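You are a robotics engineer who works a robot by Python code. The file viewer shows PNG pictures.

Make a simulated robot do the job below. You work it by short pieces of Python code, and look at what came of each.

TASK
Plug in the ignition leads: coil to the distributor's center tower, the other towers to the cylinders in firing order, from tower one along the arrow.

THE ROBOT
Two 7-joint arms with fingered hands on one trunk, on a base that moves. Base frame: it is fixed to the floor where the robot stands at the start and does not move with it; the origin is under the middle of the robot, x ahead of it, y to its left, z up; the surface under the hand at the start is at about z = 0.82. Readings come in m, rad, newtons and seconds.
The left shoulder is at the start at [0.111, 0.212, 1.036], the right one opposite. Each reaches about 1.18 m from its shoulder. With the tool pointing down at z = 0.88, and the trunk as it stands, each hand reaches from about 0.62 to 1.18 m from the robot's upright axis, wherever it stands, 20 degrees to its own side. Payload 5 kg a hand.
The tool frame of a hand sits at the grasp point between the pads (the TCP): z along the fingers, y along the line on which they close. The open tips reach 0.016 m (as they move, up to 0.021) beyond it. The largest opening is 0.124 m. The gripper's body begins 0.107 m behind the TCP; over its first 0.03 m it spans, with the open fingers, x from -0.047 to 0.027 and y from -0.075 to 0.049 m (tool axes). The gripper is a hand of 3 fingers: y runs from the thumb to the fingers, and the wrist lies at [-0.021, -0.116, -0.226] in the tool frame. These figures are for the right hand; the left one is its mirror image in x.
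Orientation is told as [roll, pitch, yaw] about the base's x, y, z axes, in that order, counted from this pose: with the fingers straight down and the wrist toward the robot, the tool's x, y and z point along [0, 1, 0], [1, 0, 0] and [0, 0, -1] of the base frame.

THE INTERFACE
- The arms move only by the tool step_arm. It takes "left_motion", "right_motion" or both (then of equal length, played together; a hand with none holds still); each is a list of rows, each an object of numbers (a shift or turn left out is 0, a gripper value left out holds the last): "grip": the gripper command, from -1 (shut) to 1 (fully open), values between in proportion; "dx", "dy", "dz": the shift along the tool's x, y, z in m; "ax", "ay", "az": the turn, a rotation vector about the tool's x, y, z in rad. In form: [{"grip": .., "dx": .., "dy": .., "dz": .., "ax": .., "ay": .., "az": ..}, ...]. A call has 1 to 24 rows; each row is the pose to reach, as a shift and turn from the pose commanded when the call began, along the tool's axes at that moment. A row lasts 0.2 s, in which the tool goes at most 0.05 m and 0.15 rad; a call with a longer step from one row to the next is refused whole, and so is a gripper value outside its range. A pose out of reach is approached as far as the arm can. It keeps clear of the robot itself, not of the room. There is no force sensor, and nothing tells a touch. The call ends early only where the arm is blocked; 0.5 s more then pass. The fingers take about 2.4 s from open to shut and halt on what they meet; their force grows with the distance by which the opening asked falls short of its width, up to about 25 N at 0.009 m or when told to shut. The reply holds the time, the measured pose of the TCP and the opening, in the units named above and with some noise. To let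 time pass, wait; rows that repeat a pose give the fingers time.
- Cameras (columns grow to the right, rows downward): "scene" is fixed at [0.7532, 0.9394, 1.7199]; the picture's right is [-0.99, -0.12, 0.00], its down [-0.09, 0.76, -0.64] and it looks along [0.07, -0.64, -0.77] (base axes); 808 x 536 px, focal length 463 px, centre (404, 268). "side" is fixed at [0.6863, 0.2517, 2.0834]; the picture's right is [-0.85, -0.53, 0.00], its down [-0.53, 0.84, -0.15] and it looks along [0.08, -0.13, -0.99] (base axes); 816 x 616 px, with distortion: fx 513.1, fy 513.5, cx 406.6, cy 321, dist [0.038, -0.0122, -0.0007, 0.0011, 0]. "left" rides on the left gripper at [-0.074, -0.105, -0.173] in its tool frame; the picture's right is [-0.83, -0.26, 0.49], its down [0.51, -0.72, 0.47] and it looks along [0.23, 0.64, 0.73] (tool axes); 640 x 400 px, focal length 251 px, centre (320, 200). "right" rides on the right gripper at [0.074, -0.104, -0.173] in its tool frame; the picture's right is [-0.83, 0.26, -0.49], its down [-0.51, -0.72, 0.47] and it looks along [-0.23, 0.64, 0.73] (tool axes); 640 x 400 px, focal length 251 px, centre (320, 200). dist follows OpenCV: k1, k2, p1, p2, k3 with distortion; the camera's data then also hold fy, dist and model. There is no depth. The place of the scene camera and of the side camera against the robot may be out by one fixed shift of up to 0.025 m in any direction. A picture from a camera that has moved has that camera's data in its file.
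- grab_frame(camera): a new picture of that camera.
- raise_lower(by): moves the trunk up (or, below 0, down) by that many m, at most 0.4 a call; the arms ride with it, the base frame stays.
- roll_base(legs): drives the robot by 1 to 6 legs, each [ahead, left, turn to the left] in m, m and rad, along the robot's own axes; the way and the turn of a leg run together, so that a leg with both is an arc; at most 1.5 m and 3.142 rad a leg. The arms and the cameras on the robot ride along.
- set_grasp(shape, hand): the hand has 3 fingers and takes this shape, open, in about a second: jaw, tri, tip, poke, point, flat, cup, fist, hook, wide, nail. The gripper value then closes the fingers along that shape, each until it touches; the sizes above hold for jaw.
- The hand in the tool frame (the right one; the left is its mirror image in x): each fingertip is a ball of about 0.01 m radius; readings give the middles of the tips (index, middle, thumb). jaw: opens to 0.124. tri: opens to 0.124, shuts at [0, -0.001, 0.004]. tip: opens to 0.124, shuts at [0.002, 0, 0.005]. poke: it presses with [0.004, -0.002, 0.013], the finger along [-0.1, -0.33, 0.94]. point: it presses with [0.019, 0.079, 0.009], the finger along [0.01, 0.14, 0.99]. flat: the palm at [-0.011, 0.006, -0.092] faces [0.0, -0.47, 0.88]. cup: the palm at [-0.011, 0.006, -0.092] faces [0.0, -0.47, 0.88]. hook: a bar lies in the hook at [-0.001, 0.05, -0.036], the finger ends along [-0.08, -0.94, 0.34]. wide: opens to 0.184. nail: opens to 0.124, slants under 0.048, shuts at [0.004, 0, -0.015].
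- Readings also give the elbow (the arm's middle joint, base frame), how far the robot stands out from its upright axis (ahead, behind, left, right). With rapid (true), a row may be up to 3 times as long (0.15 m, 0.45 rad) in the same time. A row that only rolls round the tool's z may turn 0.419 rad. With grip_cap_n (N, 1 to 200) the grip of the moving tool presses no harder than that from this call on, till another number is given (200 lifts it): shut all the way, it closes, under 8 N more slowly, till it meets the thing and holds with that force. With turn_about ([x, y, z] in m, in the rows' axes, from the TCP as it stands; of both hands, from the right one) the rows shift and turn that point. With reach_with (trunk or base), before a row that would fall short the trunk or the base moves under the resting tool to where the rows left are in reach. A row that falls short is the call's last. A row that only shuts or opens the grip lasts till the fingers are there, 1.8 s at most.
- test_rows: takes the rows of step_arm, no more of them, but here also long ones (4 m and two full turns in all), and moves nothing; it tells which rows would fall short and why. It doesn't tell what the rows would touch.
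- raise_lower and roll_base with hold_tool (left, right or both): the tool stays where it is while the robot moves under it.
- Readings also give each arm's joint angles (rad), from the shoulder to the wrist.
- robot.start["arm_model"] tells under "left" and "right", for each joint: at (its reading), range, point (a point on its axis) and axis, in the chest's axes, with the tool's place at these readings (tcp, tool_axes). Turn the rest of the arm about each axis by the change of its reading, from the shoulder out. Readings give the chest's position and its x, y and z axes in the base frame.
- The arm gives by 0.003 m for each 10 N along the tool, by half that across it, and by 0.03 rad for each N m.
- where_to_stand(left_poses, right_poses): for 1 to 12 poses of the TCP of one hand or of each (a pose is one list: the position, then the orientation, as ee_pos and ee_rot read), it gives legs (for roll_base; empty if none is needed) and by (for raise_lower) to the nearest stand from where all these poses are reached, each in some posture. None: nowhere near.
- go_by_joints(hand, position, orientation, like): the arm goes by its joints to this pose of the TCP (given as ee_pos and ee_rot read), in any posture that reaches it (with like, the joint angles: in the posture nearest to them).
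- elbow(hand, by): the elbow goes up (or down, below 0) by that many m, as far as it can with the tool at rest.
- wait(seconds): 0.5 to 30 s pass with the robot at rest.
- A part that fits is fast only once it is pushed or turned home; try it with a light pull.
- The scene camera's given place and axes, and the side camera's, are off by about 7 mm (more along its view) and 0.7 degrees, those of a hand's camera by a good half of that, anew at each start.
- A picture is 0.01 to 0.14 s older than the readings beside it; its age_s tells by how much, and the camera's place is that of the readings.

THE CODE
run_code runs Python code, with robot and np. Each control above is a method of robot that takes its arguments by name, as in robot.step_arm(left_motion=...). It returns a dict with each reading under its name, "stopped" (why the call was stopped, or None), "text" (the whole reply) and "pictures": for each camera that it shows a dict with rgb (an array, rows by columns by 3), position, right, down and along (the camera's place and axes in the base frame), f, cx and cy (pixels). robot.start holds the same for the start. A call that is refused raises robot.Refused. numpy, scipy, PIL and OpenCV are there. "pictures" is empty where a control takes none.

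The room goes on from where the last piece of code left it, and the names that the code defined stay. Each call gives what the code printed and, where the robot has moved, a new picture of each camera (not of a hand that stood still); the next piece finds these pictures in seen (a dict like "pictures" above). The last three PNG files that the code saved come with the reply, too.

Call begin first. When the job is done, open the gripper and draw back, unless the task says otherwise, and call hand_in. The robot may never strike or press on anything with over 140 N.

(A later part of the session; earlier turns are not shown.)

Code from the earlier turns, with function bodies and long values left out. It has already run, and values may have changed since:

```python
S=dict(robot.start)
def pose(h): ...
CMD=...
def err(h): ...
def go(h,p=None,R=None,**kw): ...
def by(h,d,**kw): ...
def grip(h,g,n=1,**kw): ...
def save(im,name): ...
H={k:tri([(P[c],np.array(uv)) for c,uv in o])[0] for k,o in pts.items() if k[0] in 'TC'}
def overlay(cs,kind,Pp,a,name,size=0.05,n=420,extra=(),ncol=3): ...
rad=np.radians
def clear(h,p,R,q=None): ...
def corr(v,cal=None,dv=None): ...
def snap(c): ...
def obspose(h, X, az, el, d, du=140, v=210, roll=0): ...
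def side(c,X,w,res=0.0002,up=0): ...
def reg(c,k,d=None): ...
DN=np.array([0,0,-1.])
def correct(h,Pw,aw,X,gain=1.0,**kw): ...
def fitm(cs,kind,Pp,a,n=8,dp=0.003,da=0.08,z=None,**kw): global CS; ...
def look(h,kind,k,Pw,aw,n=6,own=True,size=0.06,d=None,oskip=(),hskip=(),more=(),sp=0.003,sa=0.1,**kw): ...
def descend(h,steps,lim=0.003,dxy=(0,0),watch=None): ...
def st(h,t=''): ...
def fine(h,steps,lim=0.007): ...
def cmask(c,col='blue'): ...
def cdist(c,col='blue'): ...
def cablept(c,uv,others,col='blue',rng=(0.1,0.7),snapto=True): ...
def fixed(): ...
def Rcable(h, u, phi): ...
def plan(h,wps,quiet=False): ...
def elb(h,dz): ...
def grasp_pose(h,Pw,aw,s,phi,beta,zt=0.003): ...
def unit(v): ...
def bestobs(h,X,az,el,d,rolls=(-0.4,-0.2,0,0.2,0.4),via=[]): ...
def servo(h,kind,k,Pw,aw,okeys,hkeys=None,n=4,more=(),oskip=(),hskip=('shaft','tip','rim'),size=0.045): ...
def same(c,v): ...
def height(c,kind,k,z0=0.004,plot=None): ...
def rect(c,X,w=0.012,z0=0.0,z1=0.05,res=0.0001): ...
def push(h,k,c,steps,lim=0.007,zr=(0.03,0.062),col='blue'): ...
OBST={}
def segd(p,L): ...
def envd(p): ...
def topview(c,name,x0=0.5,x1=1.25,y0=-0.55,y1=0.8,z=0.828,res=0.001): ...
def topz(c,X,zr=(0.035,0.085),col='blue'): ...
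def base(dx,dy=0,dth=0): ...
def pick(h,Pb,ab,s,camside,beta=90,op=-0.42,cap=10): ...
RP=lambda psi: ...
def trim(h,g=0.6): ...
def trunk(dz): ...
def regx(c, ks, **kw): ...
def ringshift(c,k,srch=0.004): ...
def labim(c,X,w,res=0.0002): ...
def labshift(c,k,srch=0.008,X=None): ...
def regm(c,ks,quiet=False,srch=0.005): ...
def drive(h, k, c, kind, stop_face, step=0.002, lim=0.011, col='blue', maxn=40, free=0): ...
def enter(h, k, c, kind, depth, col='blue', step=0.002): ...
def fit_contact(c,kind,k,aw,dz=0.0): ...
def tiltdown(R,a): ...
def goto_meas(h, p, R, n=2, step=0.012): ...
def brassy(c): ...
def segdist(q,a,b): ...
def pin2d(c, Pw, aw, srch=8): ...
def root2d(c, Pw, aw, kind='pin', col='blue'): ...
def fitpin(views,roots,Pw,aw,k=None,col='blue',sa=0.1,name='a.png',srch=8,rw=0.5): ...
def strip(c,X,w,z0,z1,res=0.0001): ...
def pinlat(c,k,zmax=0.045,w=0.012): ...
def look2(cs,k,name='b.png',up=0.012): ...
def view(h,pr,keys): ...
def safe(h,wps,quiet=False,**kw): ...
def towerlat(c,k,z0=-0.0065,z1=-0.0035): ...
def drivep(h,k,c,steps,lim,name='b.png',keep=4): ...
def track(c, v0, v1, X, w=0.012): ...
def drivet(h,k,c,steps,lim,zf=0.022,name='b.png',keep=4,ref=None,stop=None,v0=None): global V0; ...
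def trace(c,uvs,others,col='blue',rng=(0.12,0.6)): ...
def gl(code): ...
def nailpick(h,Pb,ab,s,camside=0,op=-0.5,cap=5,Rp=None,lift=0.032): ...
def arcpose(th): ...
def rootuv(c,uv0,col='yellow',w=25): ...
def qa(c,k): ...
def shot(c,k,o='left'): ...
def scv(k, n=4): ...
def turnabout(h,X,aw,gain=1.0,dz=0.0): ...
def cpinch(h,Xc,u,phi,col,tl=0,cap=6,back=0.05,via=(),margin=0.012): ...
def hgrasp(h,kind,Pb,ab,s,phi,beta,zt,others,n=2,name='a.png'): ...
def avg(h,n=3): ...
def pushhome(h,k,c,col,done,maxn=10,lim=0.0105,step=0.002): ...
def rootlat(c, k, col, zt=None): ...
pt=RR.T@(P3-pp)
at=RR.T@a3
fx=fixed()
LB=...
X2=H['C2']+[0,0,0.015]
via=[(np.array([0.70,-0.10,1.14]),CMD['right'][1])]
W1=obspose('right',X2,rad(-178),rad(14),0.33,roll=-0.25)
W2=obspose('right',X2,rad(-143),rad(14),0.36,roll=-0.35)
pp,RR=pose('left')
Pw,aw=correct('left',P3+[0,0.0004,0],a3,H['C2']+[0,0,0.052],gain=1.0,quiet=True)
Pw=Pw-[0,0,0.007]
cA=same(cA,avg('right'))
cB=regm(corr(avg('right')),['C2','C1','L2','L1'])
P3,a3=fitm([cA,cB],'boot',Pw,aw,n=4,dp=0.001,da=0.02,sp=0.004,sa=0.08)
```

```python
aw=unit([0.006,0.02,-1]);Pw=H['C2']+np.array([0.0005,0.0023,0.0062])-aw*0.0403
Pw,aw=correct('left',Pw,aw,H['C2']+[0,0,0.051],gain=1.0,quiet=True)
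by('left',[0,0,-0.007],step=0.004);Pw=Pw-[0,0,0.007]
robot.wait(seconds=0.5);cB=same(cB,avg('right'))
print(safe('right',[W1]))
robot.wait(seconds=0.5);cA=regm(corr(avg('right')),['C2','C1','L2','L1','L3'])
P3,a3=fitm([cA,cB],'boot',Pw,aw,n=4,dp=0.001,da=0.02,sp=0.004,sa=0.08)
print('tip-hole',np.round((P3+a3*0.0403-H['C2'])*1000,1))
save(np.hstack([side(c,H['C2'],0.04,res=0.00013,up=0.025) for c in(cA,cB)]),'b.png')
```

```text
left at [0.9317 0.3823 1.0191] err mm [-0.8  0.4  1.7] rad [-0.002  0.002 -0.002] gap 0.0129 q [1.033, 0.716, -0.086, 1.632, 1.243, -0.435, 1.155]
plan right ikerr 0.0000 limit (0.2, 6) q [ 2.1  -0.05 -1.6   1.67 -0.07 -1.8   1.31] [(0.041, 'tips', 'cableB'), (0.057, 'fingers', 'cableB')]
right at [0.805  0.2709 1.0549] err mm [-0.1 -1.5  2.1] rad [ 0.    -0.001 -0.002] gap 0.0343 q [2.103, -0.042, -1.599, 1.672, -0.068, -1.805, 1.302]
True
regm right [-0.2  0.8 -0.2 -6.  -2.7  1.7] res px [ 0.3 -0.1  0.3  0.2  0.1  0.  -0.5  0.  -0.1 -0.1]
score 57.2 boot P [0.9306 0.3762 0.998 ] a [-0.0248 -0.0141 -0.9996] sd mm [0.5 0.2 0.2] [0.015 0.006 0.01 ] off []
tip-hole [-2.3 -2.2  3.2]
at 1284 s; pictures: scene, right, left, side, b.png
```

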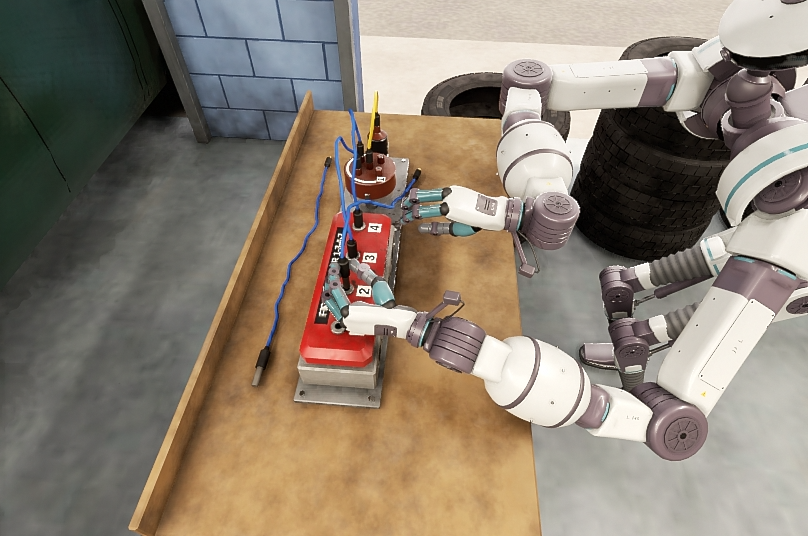

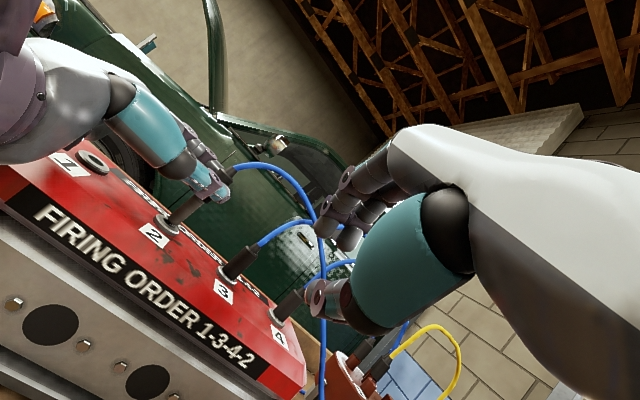

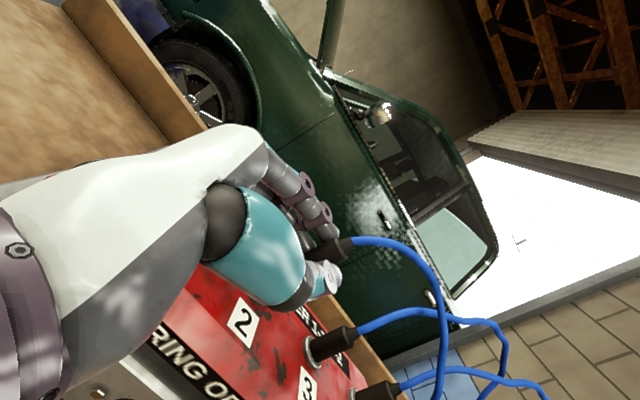

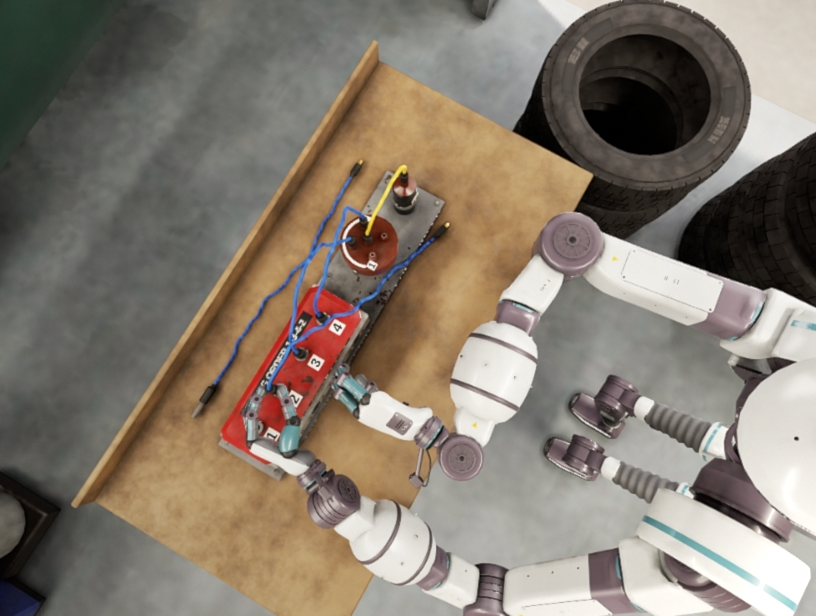

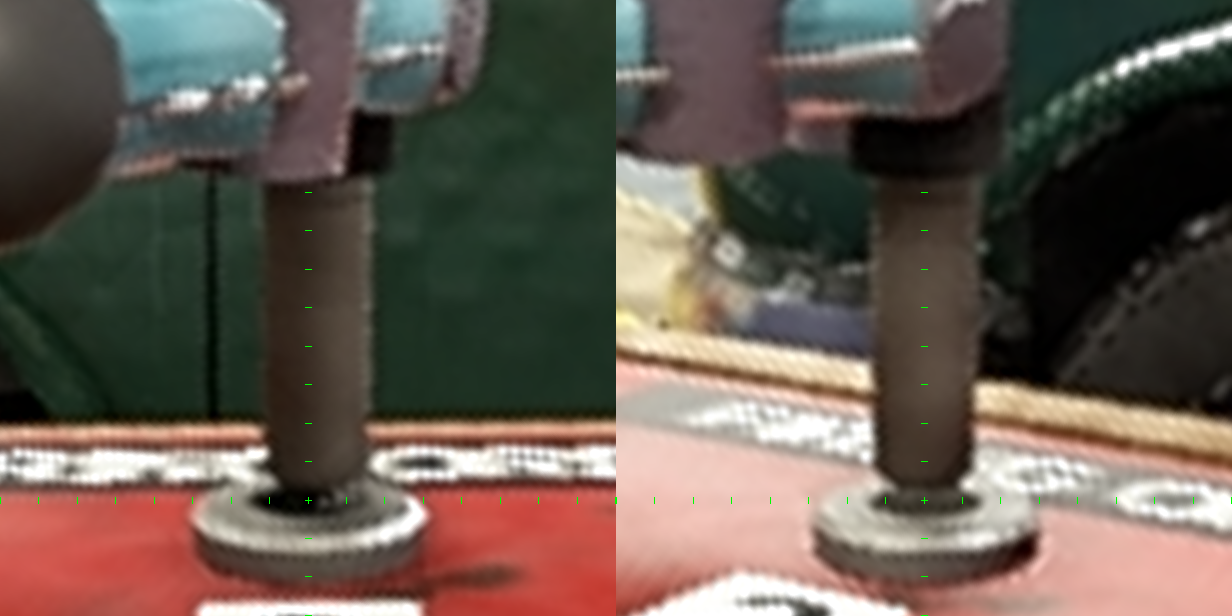

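```python
by('left',[0.0012,0.0009,0.0],quiet=True)
ims=[side(same(cA,avg('right')),H['C2'],0.03,res=0.00013,up=0.015)]
by('left',[0,0,-0.007],step=0.003,quiet=True);print(np.round(err('left')[0]*1000,1))
ims.append(side(same(cA,avg('right')),H['C2'],0.03,res=0.00013,up=0.015));save(np.hstack(ims),'b.png')
print(topz(same(cA,avg('right')),H['C2'],(0.06,0.11))-48.3)
```

```text
[-2.5  1.5  1.4]
61.7
at 1286 s; pictures: scene, left, side, b.png
```

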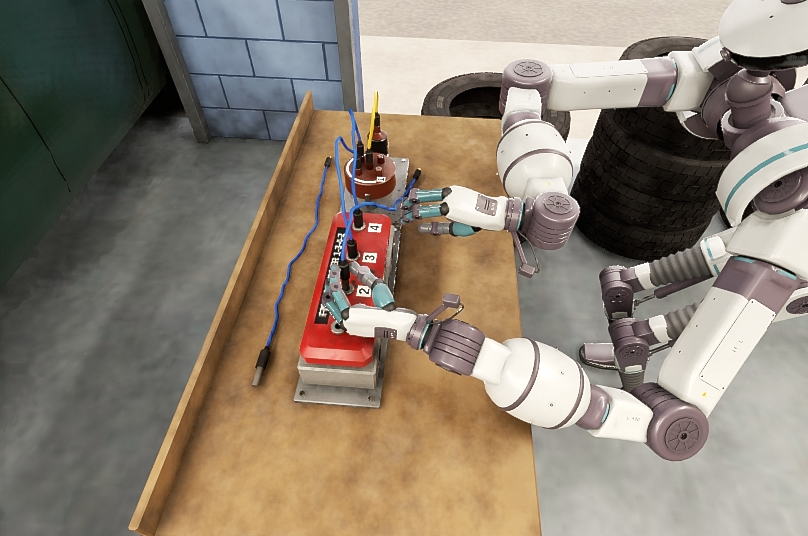

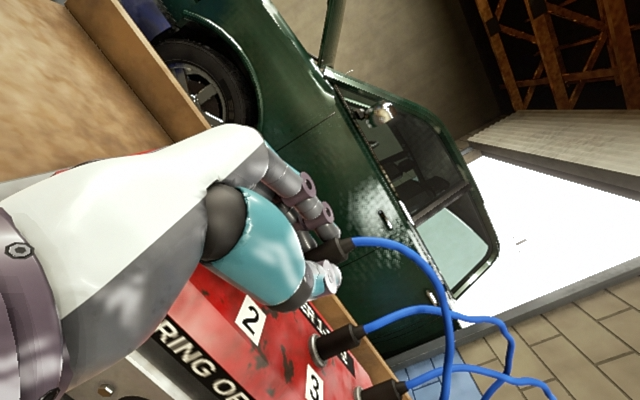

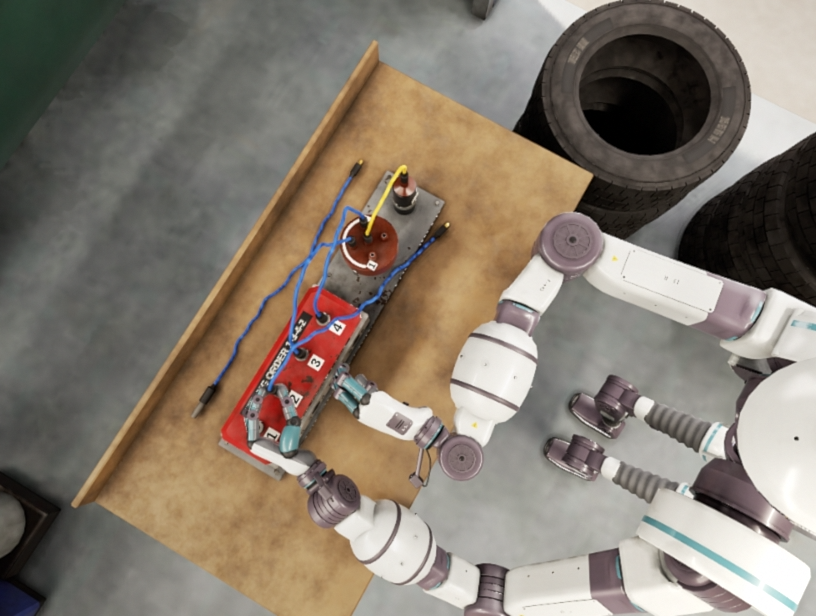

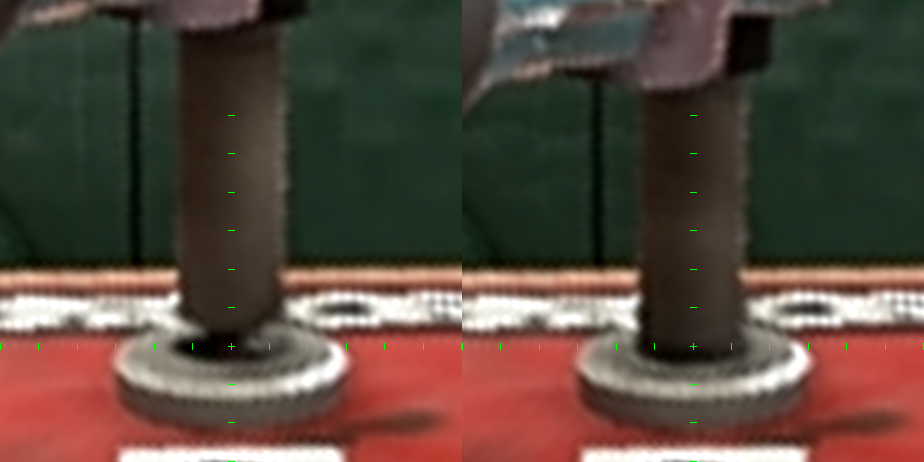

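```python
f=drive('left','C2',cA,'boot',17.5,step=0.003,lim=0.008,maxn=10,free=0.006)
cc=same(cA,avg('right'));save(side(cc,H['C2'],0.05,res=0.00014,up=0.035),'b.png')
print(clear('left',*pose('left'),S['left_joint angles'])[:3],S['left_elbow'])
```

```text
cmd 1.0044 z 1.0056 [-2.2  0.5  1.2] [-0.002  0.002 -0.002] face 32.1 gap 0.012
cmd 1.0014 z 1.0030 [0.1 0.1 1.6] [-0.002  0.002 -0.002] face 29.6 gap 0.012
cmd 0.9984 z 1.0005 [-0.2  0.8  2.1] [-0.003  0.001 -0.002] face 26.9 gap 0.0128
cmd 0.9954 z 0.9983 [-1.   3.   2.9] [-0.003 -0.002 -0.002] face 25.0 gap 0.0128
cmd 0.9924 z 0.9980 [-1.2  3.1  5.6] [-0.001 -0.005 -0.001] face 24.0 gap 0.0128
cmd 0.9894 z 0.9976 [-2.7  1.8  8.2] [-0.    -0.008  0.003] face 23.4 gap 0.0122
[(-0.002, 'palm', 'engine'), (0.003, 'knuckle', 'engine'), (0.006, 'forearm', 'table')] [0.2921, 0.5213, 0.8165]
at 1292 s; pictures: scene, left, side, b.png
```

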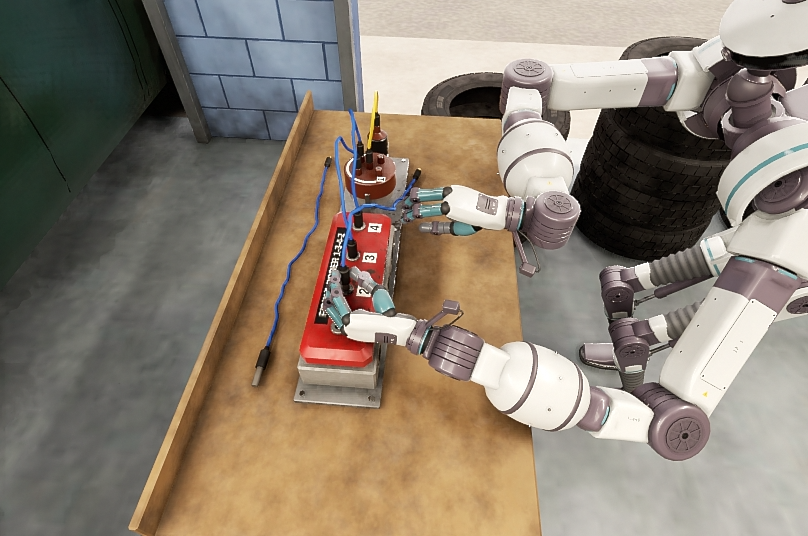

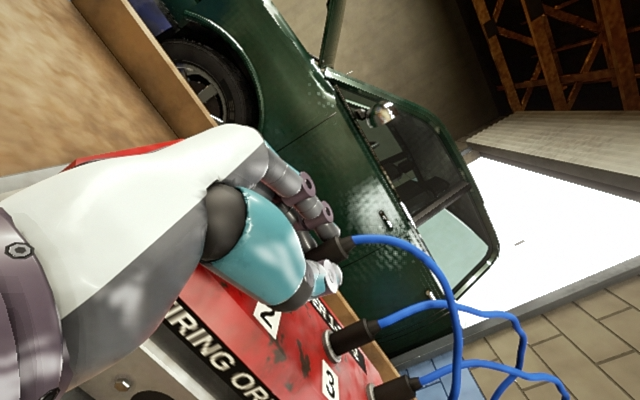

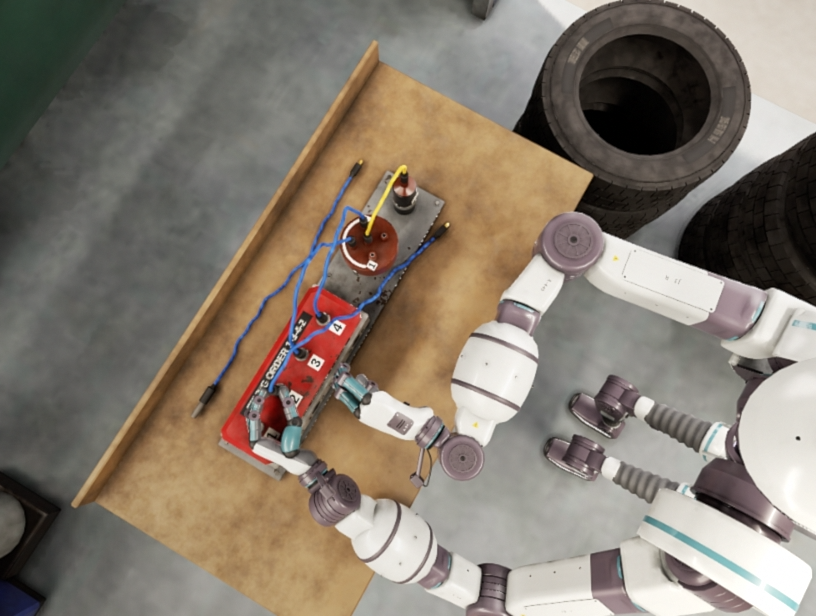

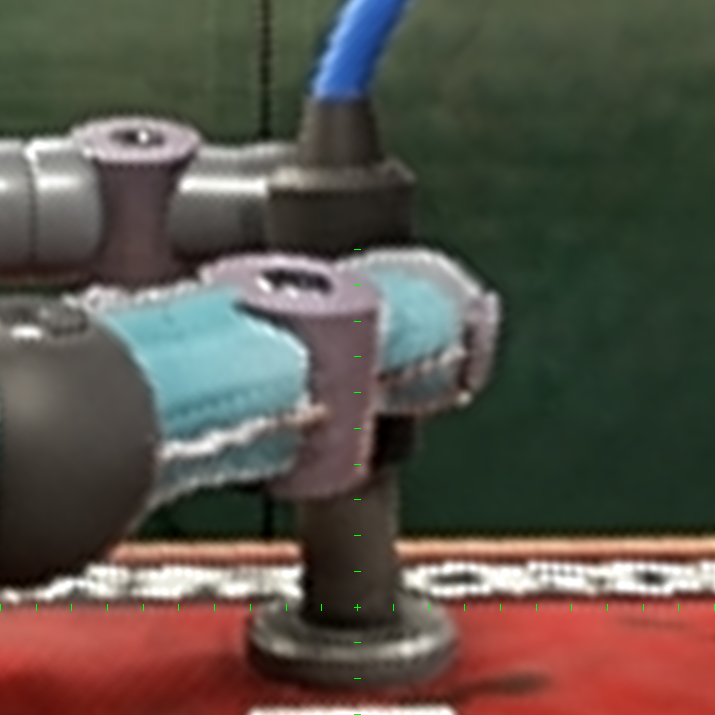

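```python
by('left',[0,0,0.0068],step=0.003,quiet=True);print(np.round(err('left')[0]*1000,1))
grip('left',-0.48,2)
cc=same(cA,avg('right'));t,u,n=rootlat(cc,'C2','blue',zt=topz(cc,H['C2'],(0.055,0.080)));print(t,u)
Pw=H['C2']+[0,0,(t-48.5)/1000]
p,R=grasp_pose('left',Pw,DN,0.026,rad(-55),rad(77),zt=0.003);print(p,CMD['left'][0],err('left')[0])
go('left',p-0.7*np.array([-0.001,0.001,0.0012]),R,step=0.003,astep=0.03)
elb('left',0.06)
print(clear('left',*pose('left'),S['left_joint angles'])[:3])
cc=same(cA,avg('right'));save(side(cc,H['C2'],0.05,res=0.00014,up=0.035),'b.png')
cl=corr(snap('left'));pp,RR=pose('left')
P3,a3=fitm([cl,cc],'boot',Pw,DN,n=4,dp=0.001,da=0.02,sp=0.002,sa=0.05)
overlay(CS,'boot',P3,a3,'a.png',0.06,n=480,extra=[pp+RR@np.array(t) for t in S['left_fingertips']])
print(RR.T@(P3-pp),RR.T@(Pw-pp))
```

```text
[-1.7  0.9  0.7]
left gap 0.0314 [[-0.0124, 0.0264, 0.0045], [0.012, 0.0263, 0.0057], [-0.0001, -0.0264, 0.0043]] None
72.2 1.2781295701447752
[0.9303 0.3802 1.0048] [0.9337 0.3828 0.9962] [-0.0017  0.0011  0.0011]
left at [0.9289 0.3809 1.0053] err mm [-2.1  1.4  1.3] rad [-0.003 -0.002  0.003] gap 0.0313 q [1.091, 0.787, -0.138, 1.669, 1.047, -0.656, 1.272]
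elbow None [0.2899, 0.5954, 0.9104] [1.161, 0.955, -0.356, 1.672, 1.059, -0.497, 1.445] [-1.8  1.4  1.5]
[(0.032, 'knuckle', 'engine'), (0.034, 'fingers', 'engine'), (0.036, 'palm', 'engine')]
score 40.6 boot P [0.9307 0.3767 0.977 ] a [-0.0296  0.0222 -0.9993] sd mm [0.9 0.2 0.3] [0.018 0.008 0.01 ] off []
[ 0.0268 -0.0012  0.0105] [0.0257 0.0005 0.0101]
at 1299 s; pictures: scene, left, side, b.png, a.png
```

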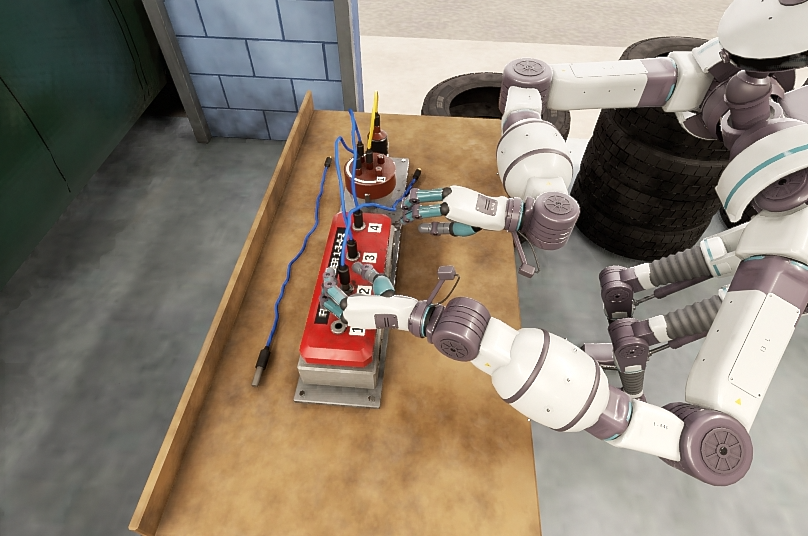

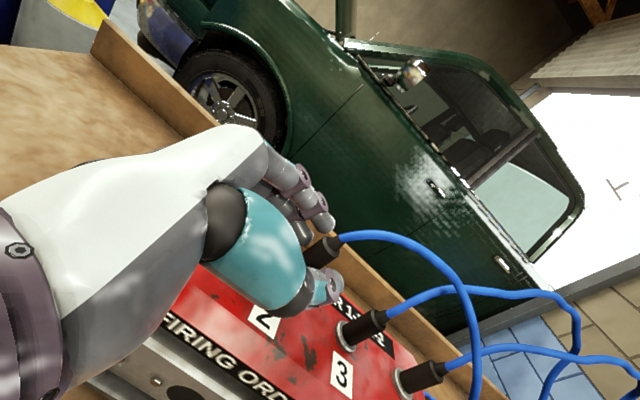

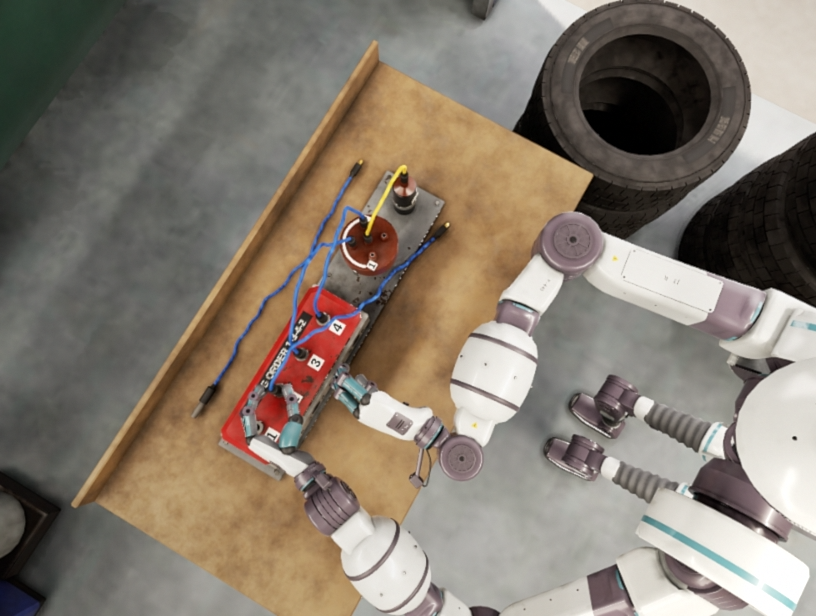

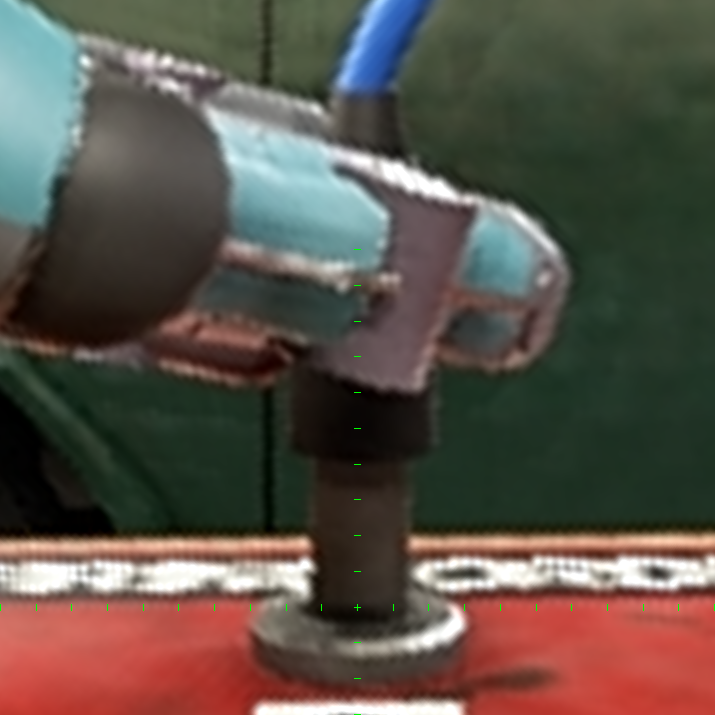

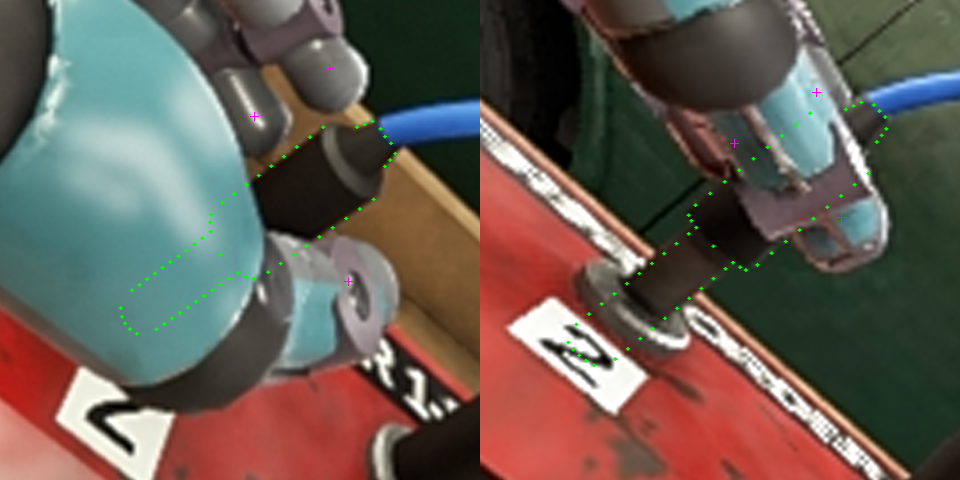

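```python
grip('left',-1,3,grip_cap_n=25)
print(np.round(err('left')[0]*1000,1))
def pushboot(h,k,c,face0,maxn=24,lim=0.0112,step=0.002,done=0.9):
    o='right' if h=='left' else 'left';f=face0
    for i in range(maxn):
        by(h,[0,0,-step],quiet=True,settle=3);e=err(h);cc=same(c,avg(o,2))
        t=topz(cc,H[k],((48.3+f-8)/1000,(48.3+f+6)/1000));f=t-48.3;u=rootlat(cc,k,'blue',zt=t)[1]
        print('cmd %.4f z %.4f'%(CMD[h][0][2],pose(h)[0][2]),np.round(e[0]*1000,1),np.round(e[1],3),'face %.1f u %.1f'%(f,u),'gap',S[h+'_finger_gap'])
        if f<=done or e[0][2]>lim:break
    return f
f=pushboot('left','C2',cA,23.7)
cc=same(cA,avg('right'));save(side(cc,H['C2'],0.05,res=0.00014,up=0.03),'b.png')
print(clear('left',*pose('left'),S['left_joint angles'])[:3],S['left_elbow'])
```

```text
left gap 0.0147 [[-0.0123, 0.0156, 0.0053], [0.013, 0.0164, 0.0047], [0.0002, -0.019, 0.0027]] None
[-1.6  1.4  1.8]
cmd 1.0020 z 1.0056 [-1.7  1.5  3.6] [-0.004 -0.007  0.003] face 23.6 u 1.7 gap 0.0151
cmd 1.0000 z 1.0053 [-1.8  1.5  5.3] [-0.003 -0.008  0.003] face 23.3 u 1.5 gap 0.0152
cmd 0.9980 z 1.0044 [-0.6  2.   6.4] [-0.005 -0.009  0.003] face 21.9 u 1.4 gap 0.0152
cmd 0.9960 z 1.0013 [-1.   1.4  5.3] [-0.005 -0.009  0.003] face 19.7 u 0.8 gap 0.0152
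cmd 0.9940 z 0.9998 [-0.7  2.4  5.8] [-0.006 -0.008  0.002] face 18.1 u 0.4 gap 0.0136
cmd 0.9920 z 0.9993 [-0.5  1.2  7.3] [-0.004 -0.008  0.002] face 17.4 u 0.3 gap 0.0136
cmd 0.9900 z 0.9989 [-0.4  1.1  8.9] [-0.005 -0.009  0.002] face 16.8 u 0.2 gap 0.0136
cmd 0.9880 z 0.9986 [-1.   3.7 10.6] [-0.007 -0.012  0.005] face 16.6 u 0.1 gap 0.0131
cmd 0.9860 z 0.9981 [-0.9  3.8 12.1] [-0.008 -0.015  0.005] face 15.9 u -0.1 gap 0.013
[(0.024, 'knuckle', 'engine'), (0.027, 'fingers', 'engine'), (0.027, 'palm', 'engine')] [0.2892, 0.5945, 0.9053]
at 1309 s; pictures: scene, left, side, b.png
```

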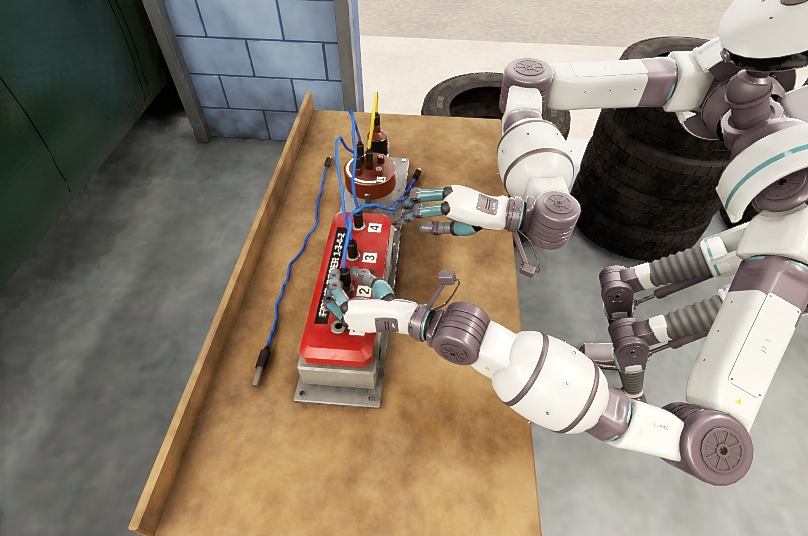

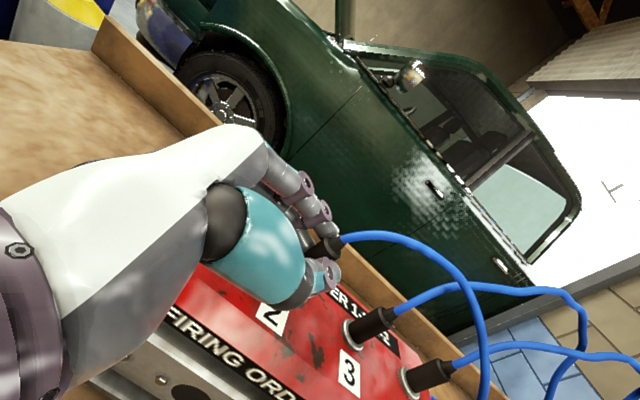

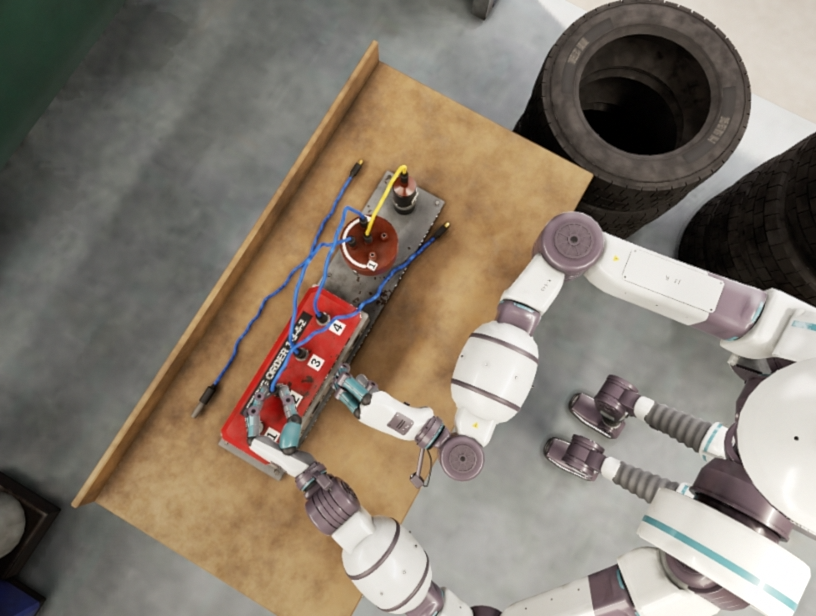

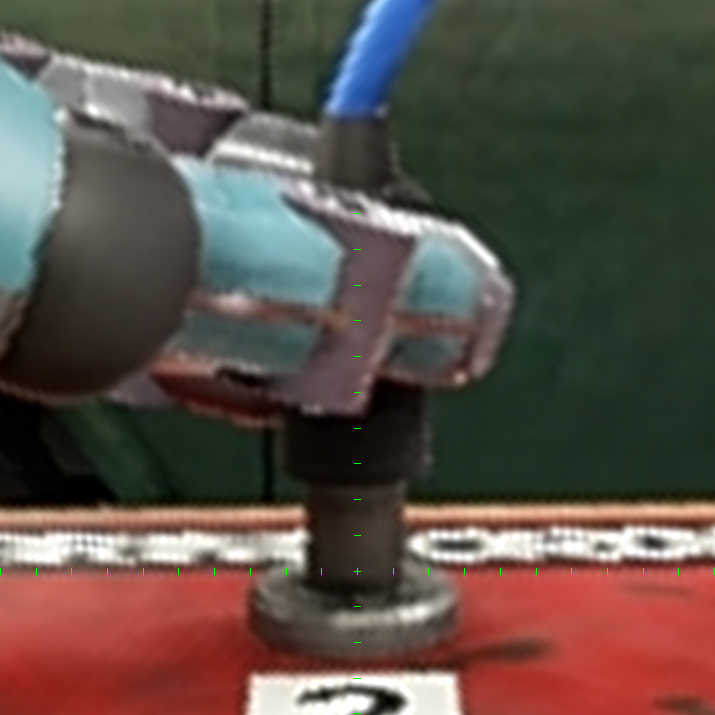

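```python
cl=corr(avg('left'));cc=regm(corr(avg('right')),['C1','L2','L1','L3'])
P3,a3=fitm([cl,cc],'boot',H['C2']+[0,0,0.0165],DN,n=4,dp=0.001,da=0.02,sp=0.002,sa=0.05)
overlay(CS,'boot',P3,a3,'a.png',0.06,n=480)
f=pushboot('left','C2',cA,f,maxn=2,lim=0.013,step=0.001)
```

```text
regm right [ 0.1 -0.  -0.4 -5.5  0.   3.1] res px [-0.  -0.1  0.   0.  -0.   0.2  0.  -0.1]
score 33.2 boot P [0.9295 0.3764 0.9711] a [ 0.0274  0.0235 -0.9993] sd mm [0.9 0.2 0.4] [0.013 0.007 0.01 ] off []
cmd 0.9850 z 0.9977 [-2.   1.7 12.7] [-0.008 -0.015  0.007] face 15.9 u 0.2 gap 0.0135
cmd 0.9840 z 0.9955 [-2.   1.7 11.5] [-0.004 -0.015  0.005] face 15.9 u 0.3 gap 0.0134
at 1311 s; pictures: scene, side, a.png
```

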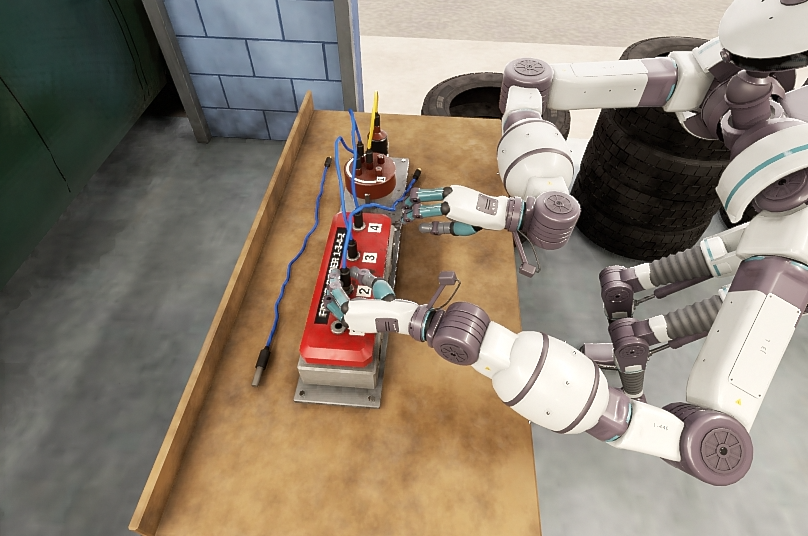

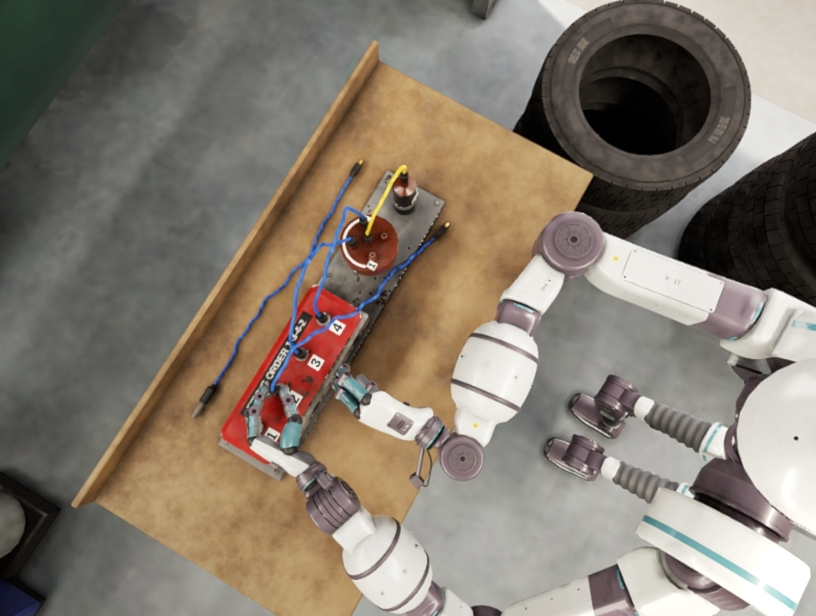

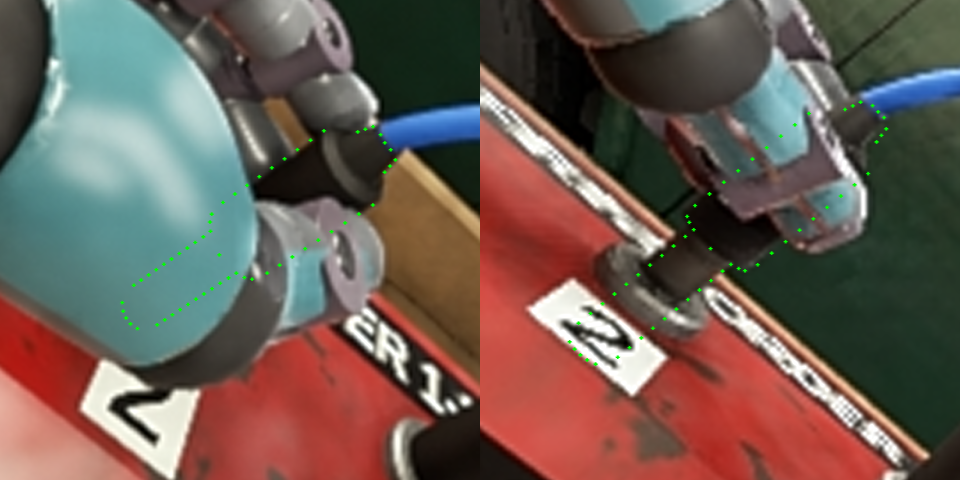

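```python
by('left',[0,0,0.006],step=0.003,quiet=True);print(np.round(err('left')[0]*1000,1))
cA=regm(corr(avg('right')),['C1','L2','L1','L3']);iA=side(cA,H['C2'],0.042,res=0.00013,up=0.03);print(rootlat(cA,'C2','blue',zt=0.0645*1000))
print(safe('right',[W2]))
robot.wait(seconds=0.5);cB=regm(corr(avg('right')),['C1','L2','L1','L3']);print(rootlat(cB,'C2','blue',zt=64.5))
P3,a3=fitm([cA,cB],'boot',H['C2']+[0,0,0.0165],DN,n=4,dp=0.001,da=0.02,sp=0.002,sa=0.05)
save(np.hstack([iA,side(cB,H['C2'],0.042,res=0.00013,up=0.03)]),'b.png')
```

```text
[-1.5  2.4  7.6]
regm right [-0.2  1.3 -0.9 -5.1  1.1  4.6] res px [ 0.1 -0.   0.  -0.1 -0.1  0.1  0.  -0.1]
(64.5, np.float64(0.9586910605446565), array([ 0.0329, -0.9995,  0.    ]))
plan right ikerr 0.0000 limit (0.59, 2) q [ 2.18  0.39 -1.64  1.84 -0.08 -0.9   1.3 ] [(0.034, 'tips', 'cableB'), (0.054, 'fingers', 'cableB')]
right at [0.8637 0.207  1.0709] err mm [-0.2  0.1  1.3] rad [ 0.004 -0.    -0.   ] gap 0.0343 q [2.171, 0.387, -1.635, 1.836, -0.087, -0.902, 1.292]
True
regm right [ 0.3  0.9  0.2 -4.5 -1.4  1.1] res px [ 0.2  0.1  0.   0.  -0.2  0.1  0.  -0.1]
(64.5, np.float64(0.2309240463769901), array([ 0.5945, -0.8041,  0.    ]))
score 54.4 boot P [0.9321 0.377  0.97  ] a [ 0.0273  0.0027 -0.9996] sd mm [0.5 0.2 0.2] [0.015 0.008 0.01 ] off []
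at 1315 s; pictures: scene, right, side, b.png
```

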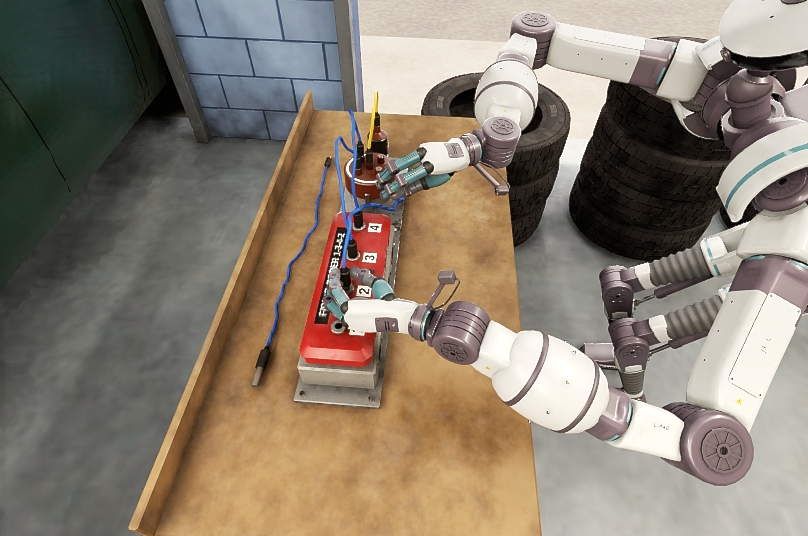

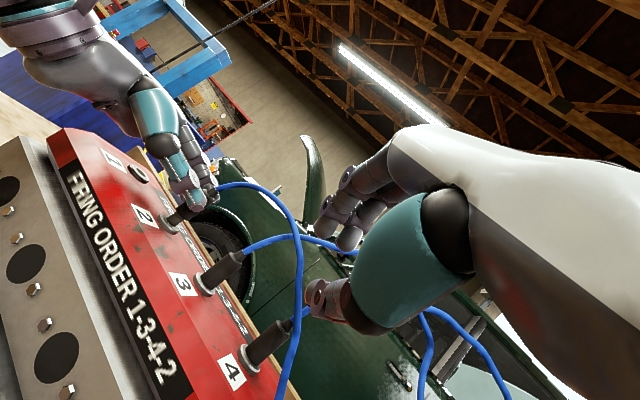

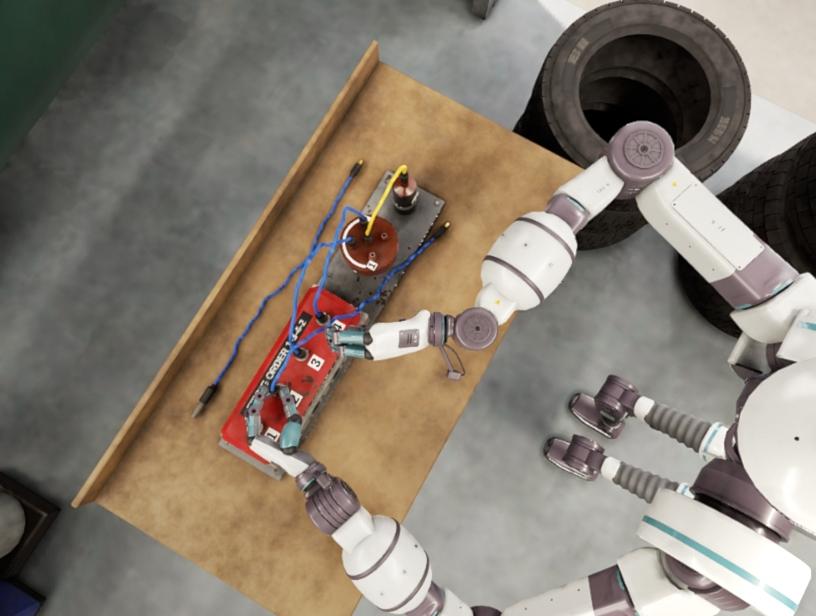

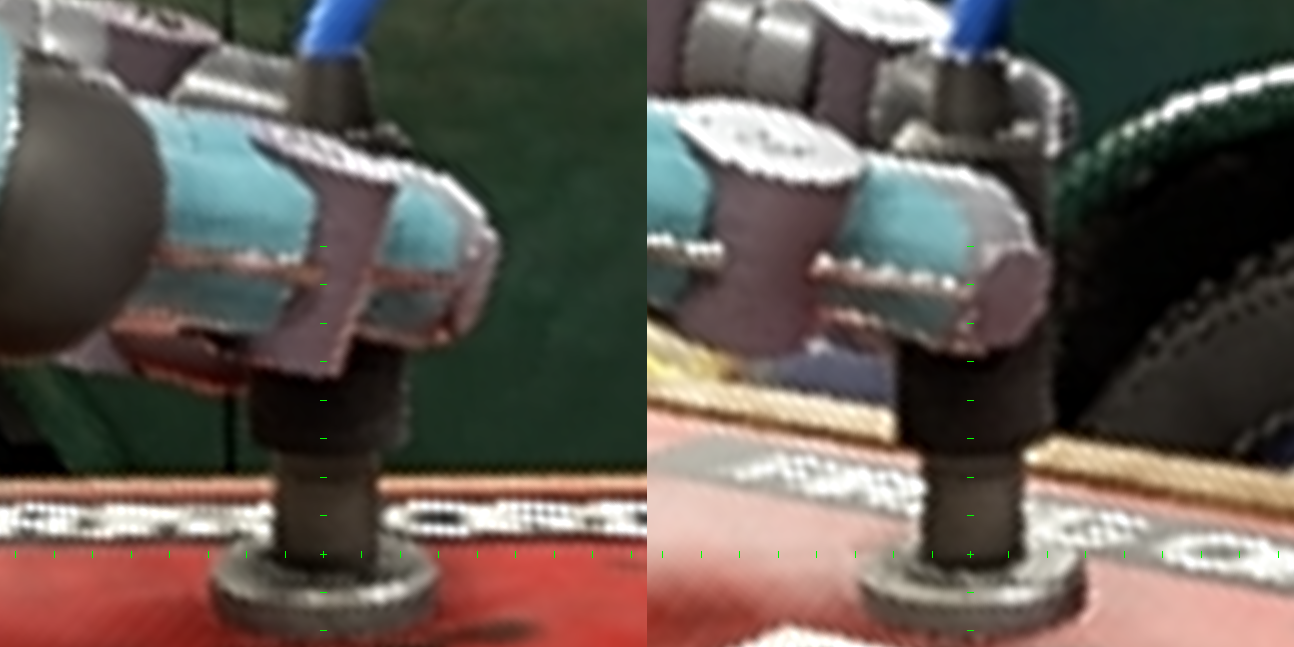

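```python
by('left',[0,0,0.0055],step=0.003,quiet=True);print(np.round(err('left')[0]*1000,1))
grip('left',-0.48,2)
Pw=H['C2']+[0,0,0.0162]
p,R=grasp_pose('left',Pw,DN,0.026,rad(-55),rad(79),zt=0.0005)
go('left',p-0.7*np.array([-0.0015,0.0013,0.0012]),R,step=0.003,astep=0.03)
grip('left',-1,3,grip_cap_n=200)
e0=err('left')[0];print(np.round(e0*1000,1))
cB=regm(corr(avg('right')),['C1','L2','L1','L3'])
by('left',[0,0,-0.012],step=0.004,quiet=True,settle=2)
cc=same(cB,avg('right'));f=topz(cc,H['C2'],(0.05,0.07))-48.3;print(np.round(err('left')[0]*1000,1),pose('left')[0],'face',f,S['left_finger_gap'])
save(side(cc,H['C2'],0.042,res=0.00013,up=0.03),'b.png')
```

```text
[0.3 1.8 2.2]
left gap 0.0336 [[-0.0125, 0.0261, 0.0048], [0.0123, 0.0261, 0.0052], [0.0006, -0.0276, 0.0037]] None
left at [0.932  0.3791 0.998 ] err mm [-0.7  1.8  2.1] rad [-0.002 -0.     0.002] gap 0.0336 q [1.14, 0.934, -0.347, 1.66, 1.066, -0.461, 1.433]
left gap 0.0147 [[-0.0119, 0.0148, 0.006], [0.0123, 0.017, 0.0045], [0.0001, -0.0183, 0.0034]] None
[-0.2  0.1  2.5]
regm right [ 0.9  1.3  0.2 -5.  -1.2  4.4] res px [-0.2 -0.3  0.1  0.   0.   0.4  0.  -0.1]
[-1.8  1.1 12.4] [0.9309 0.3784 0.9963] face 15.800000000000011 0.0146
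at 1322 s; pictures: scene, left, side, b.png
```

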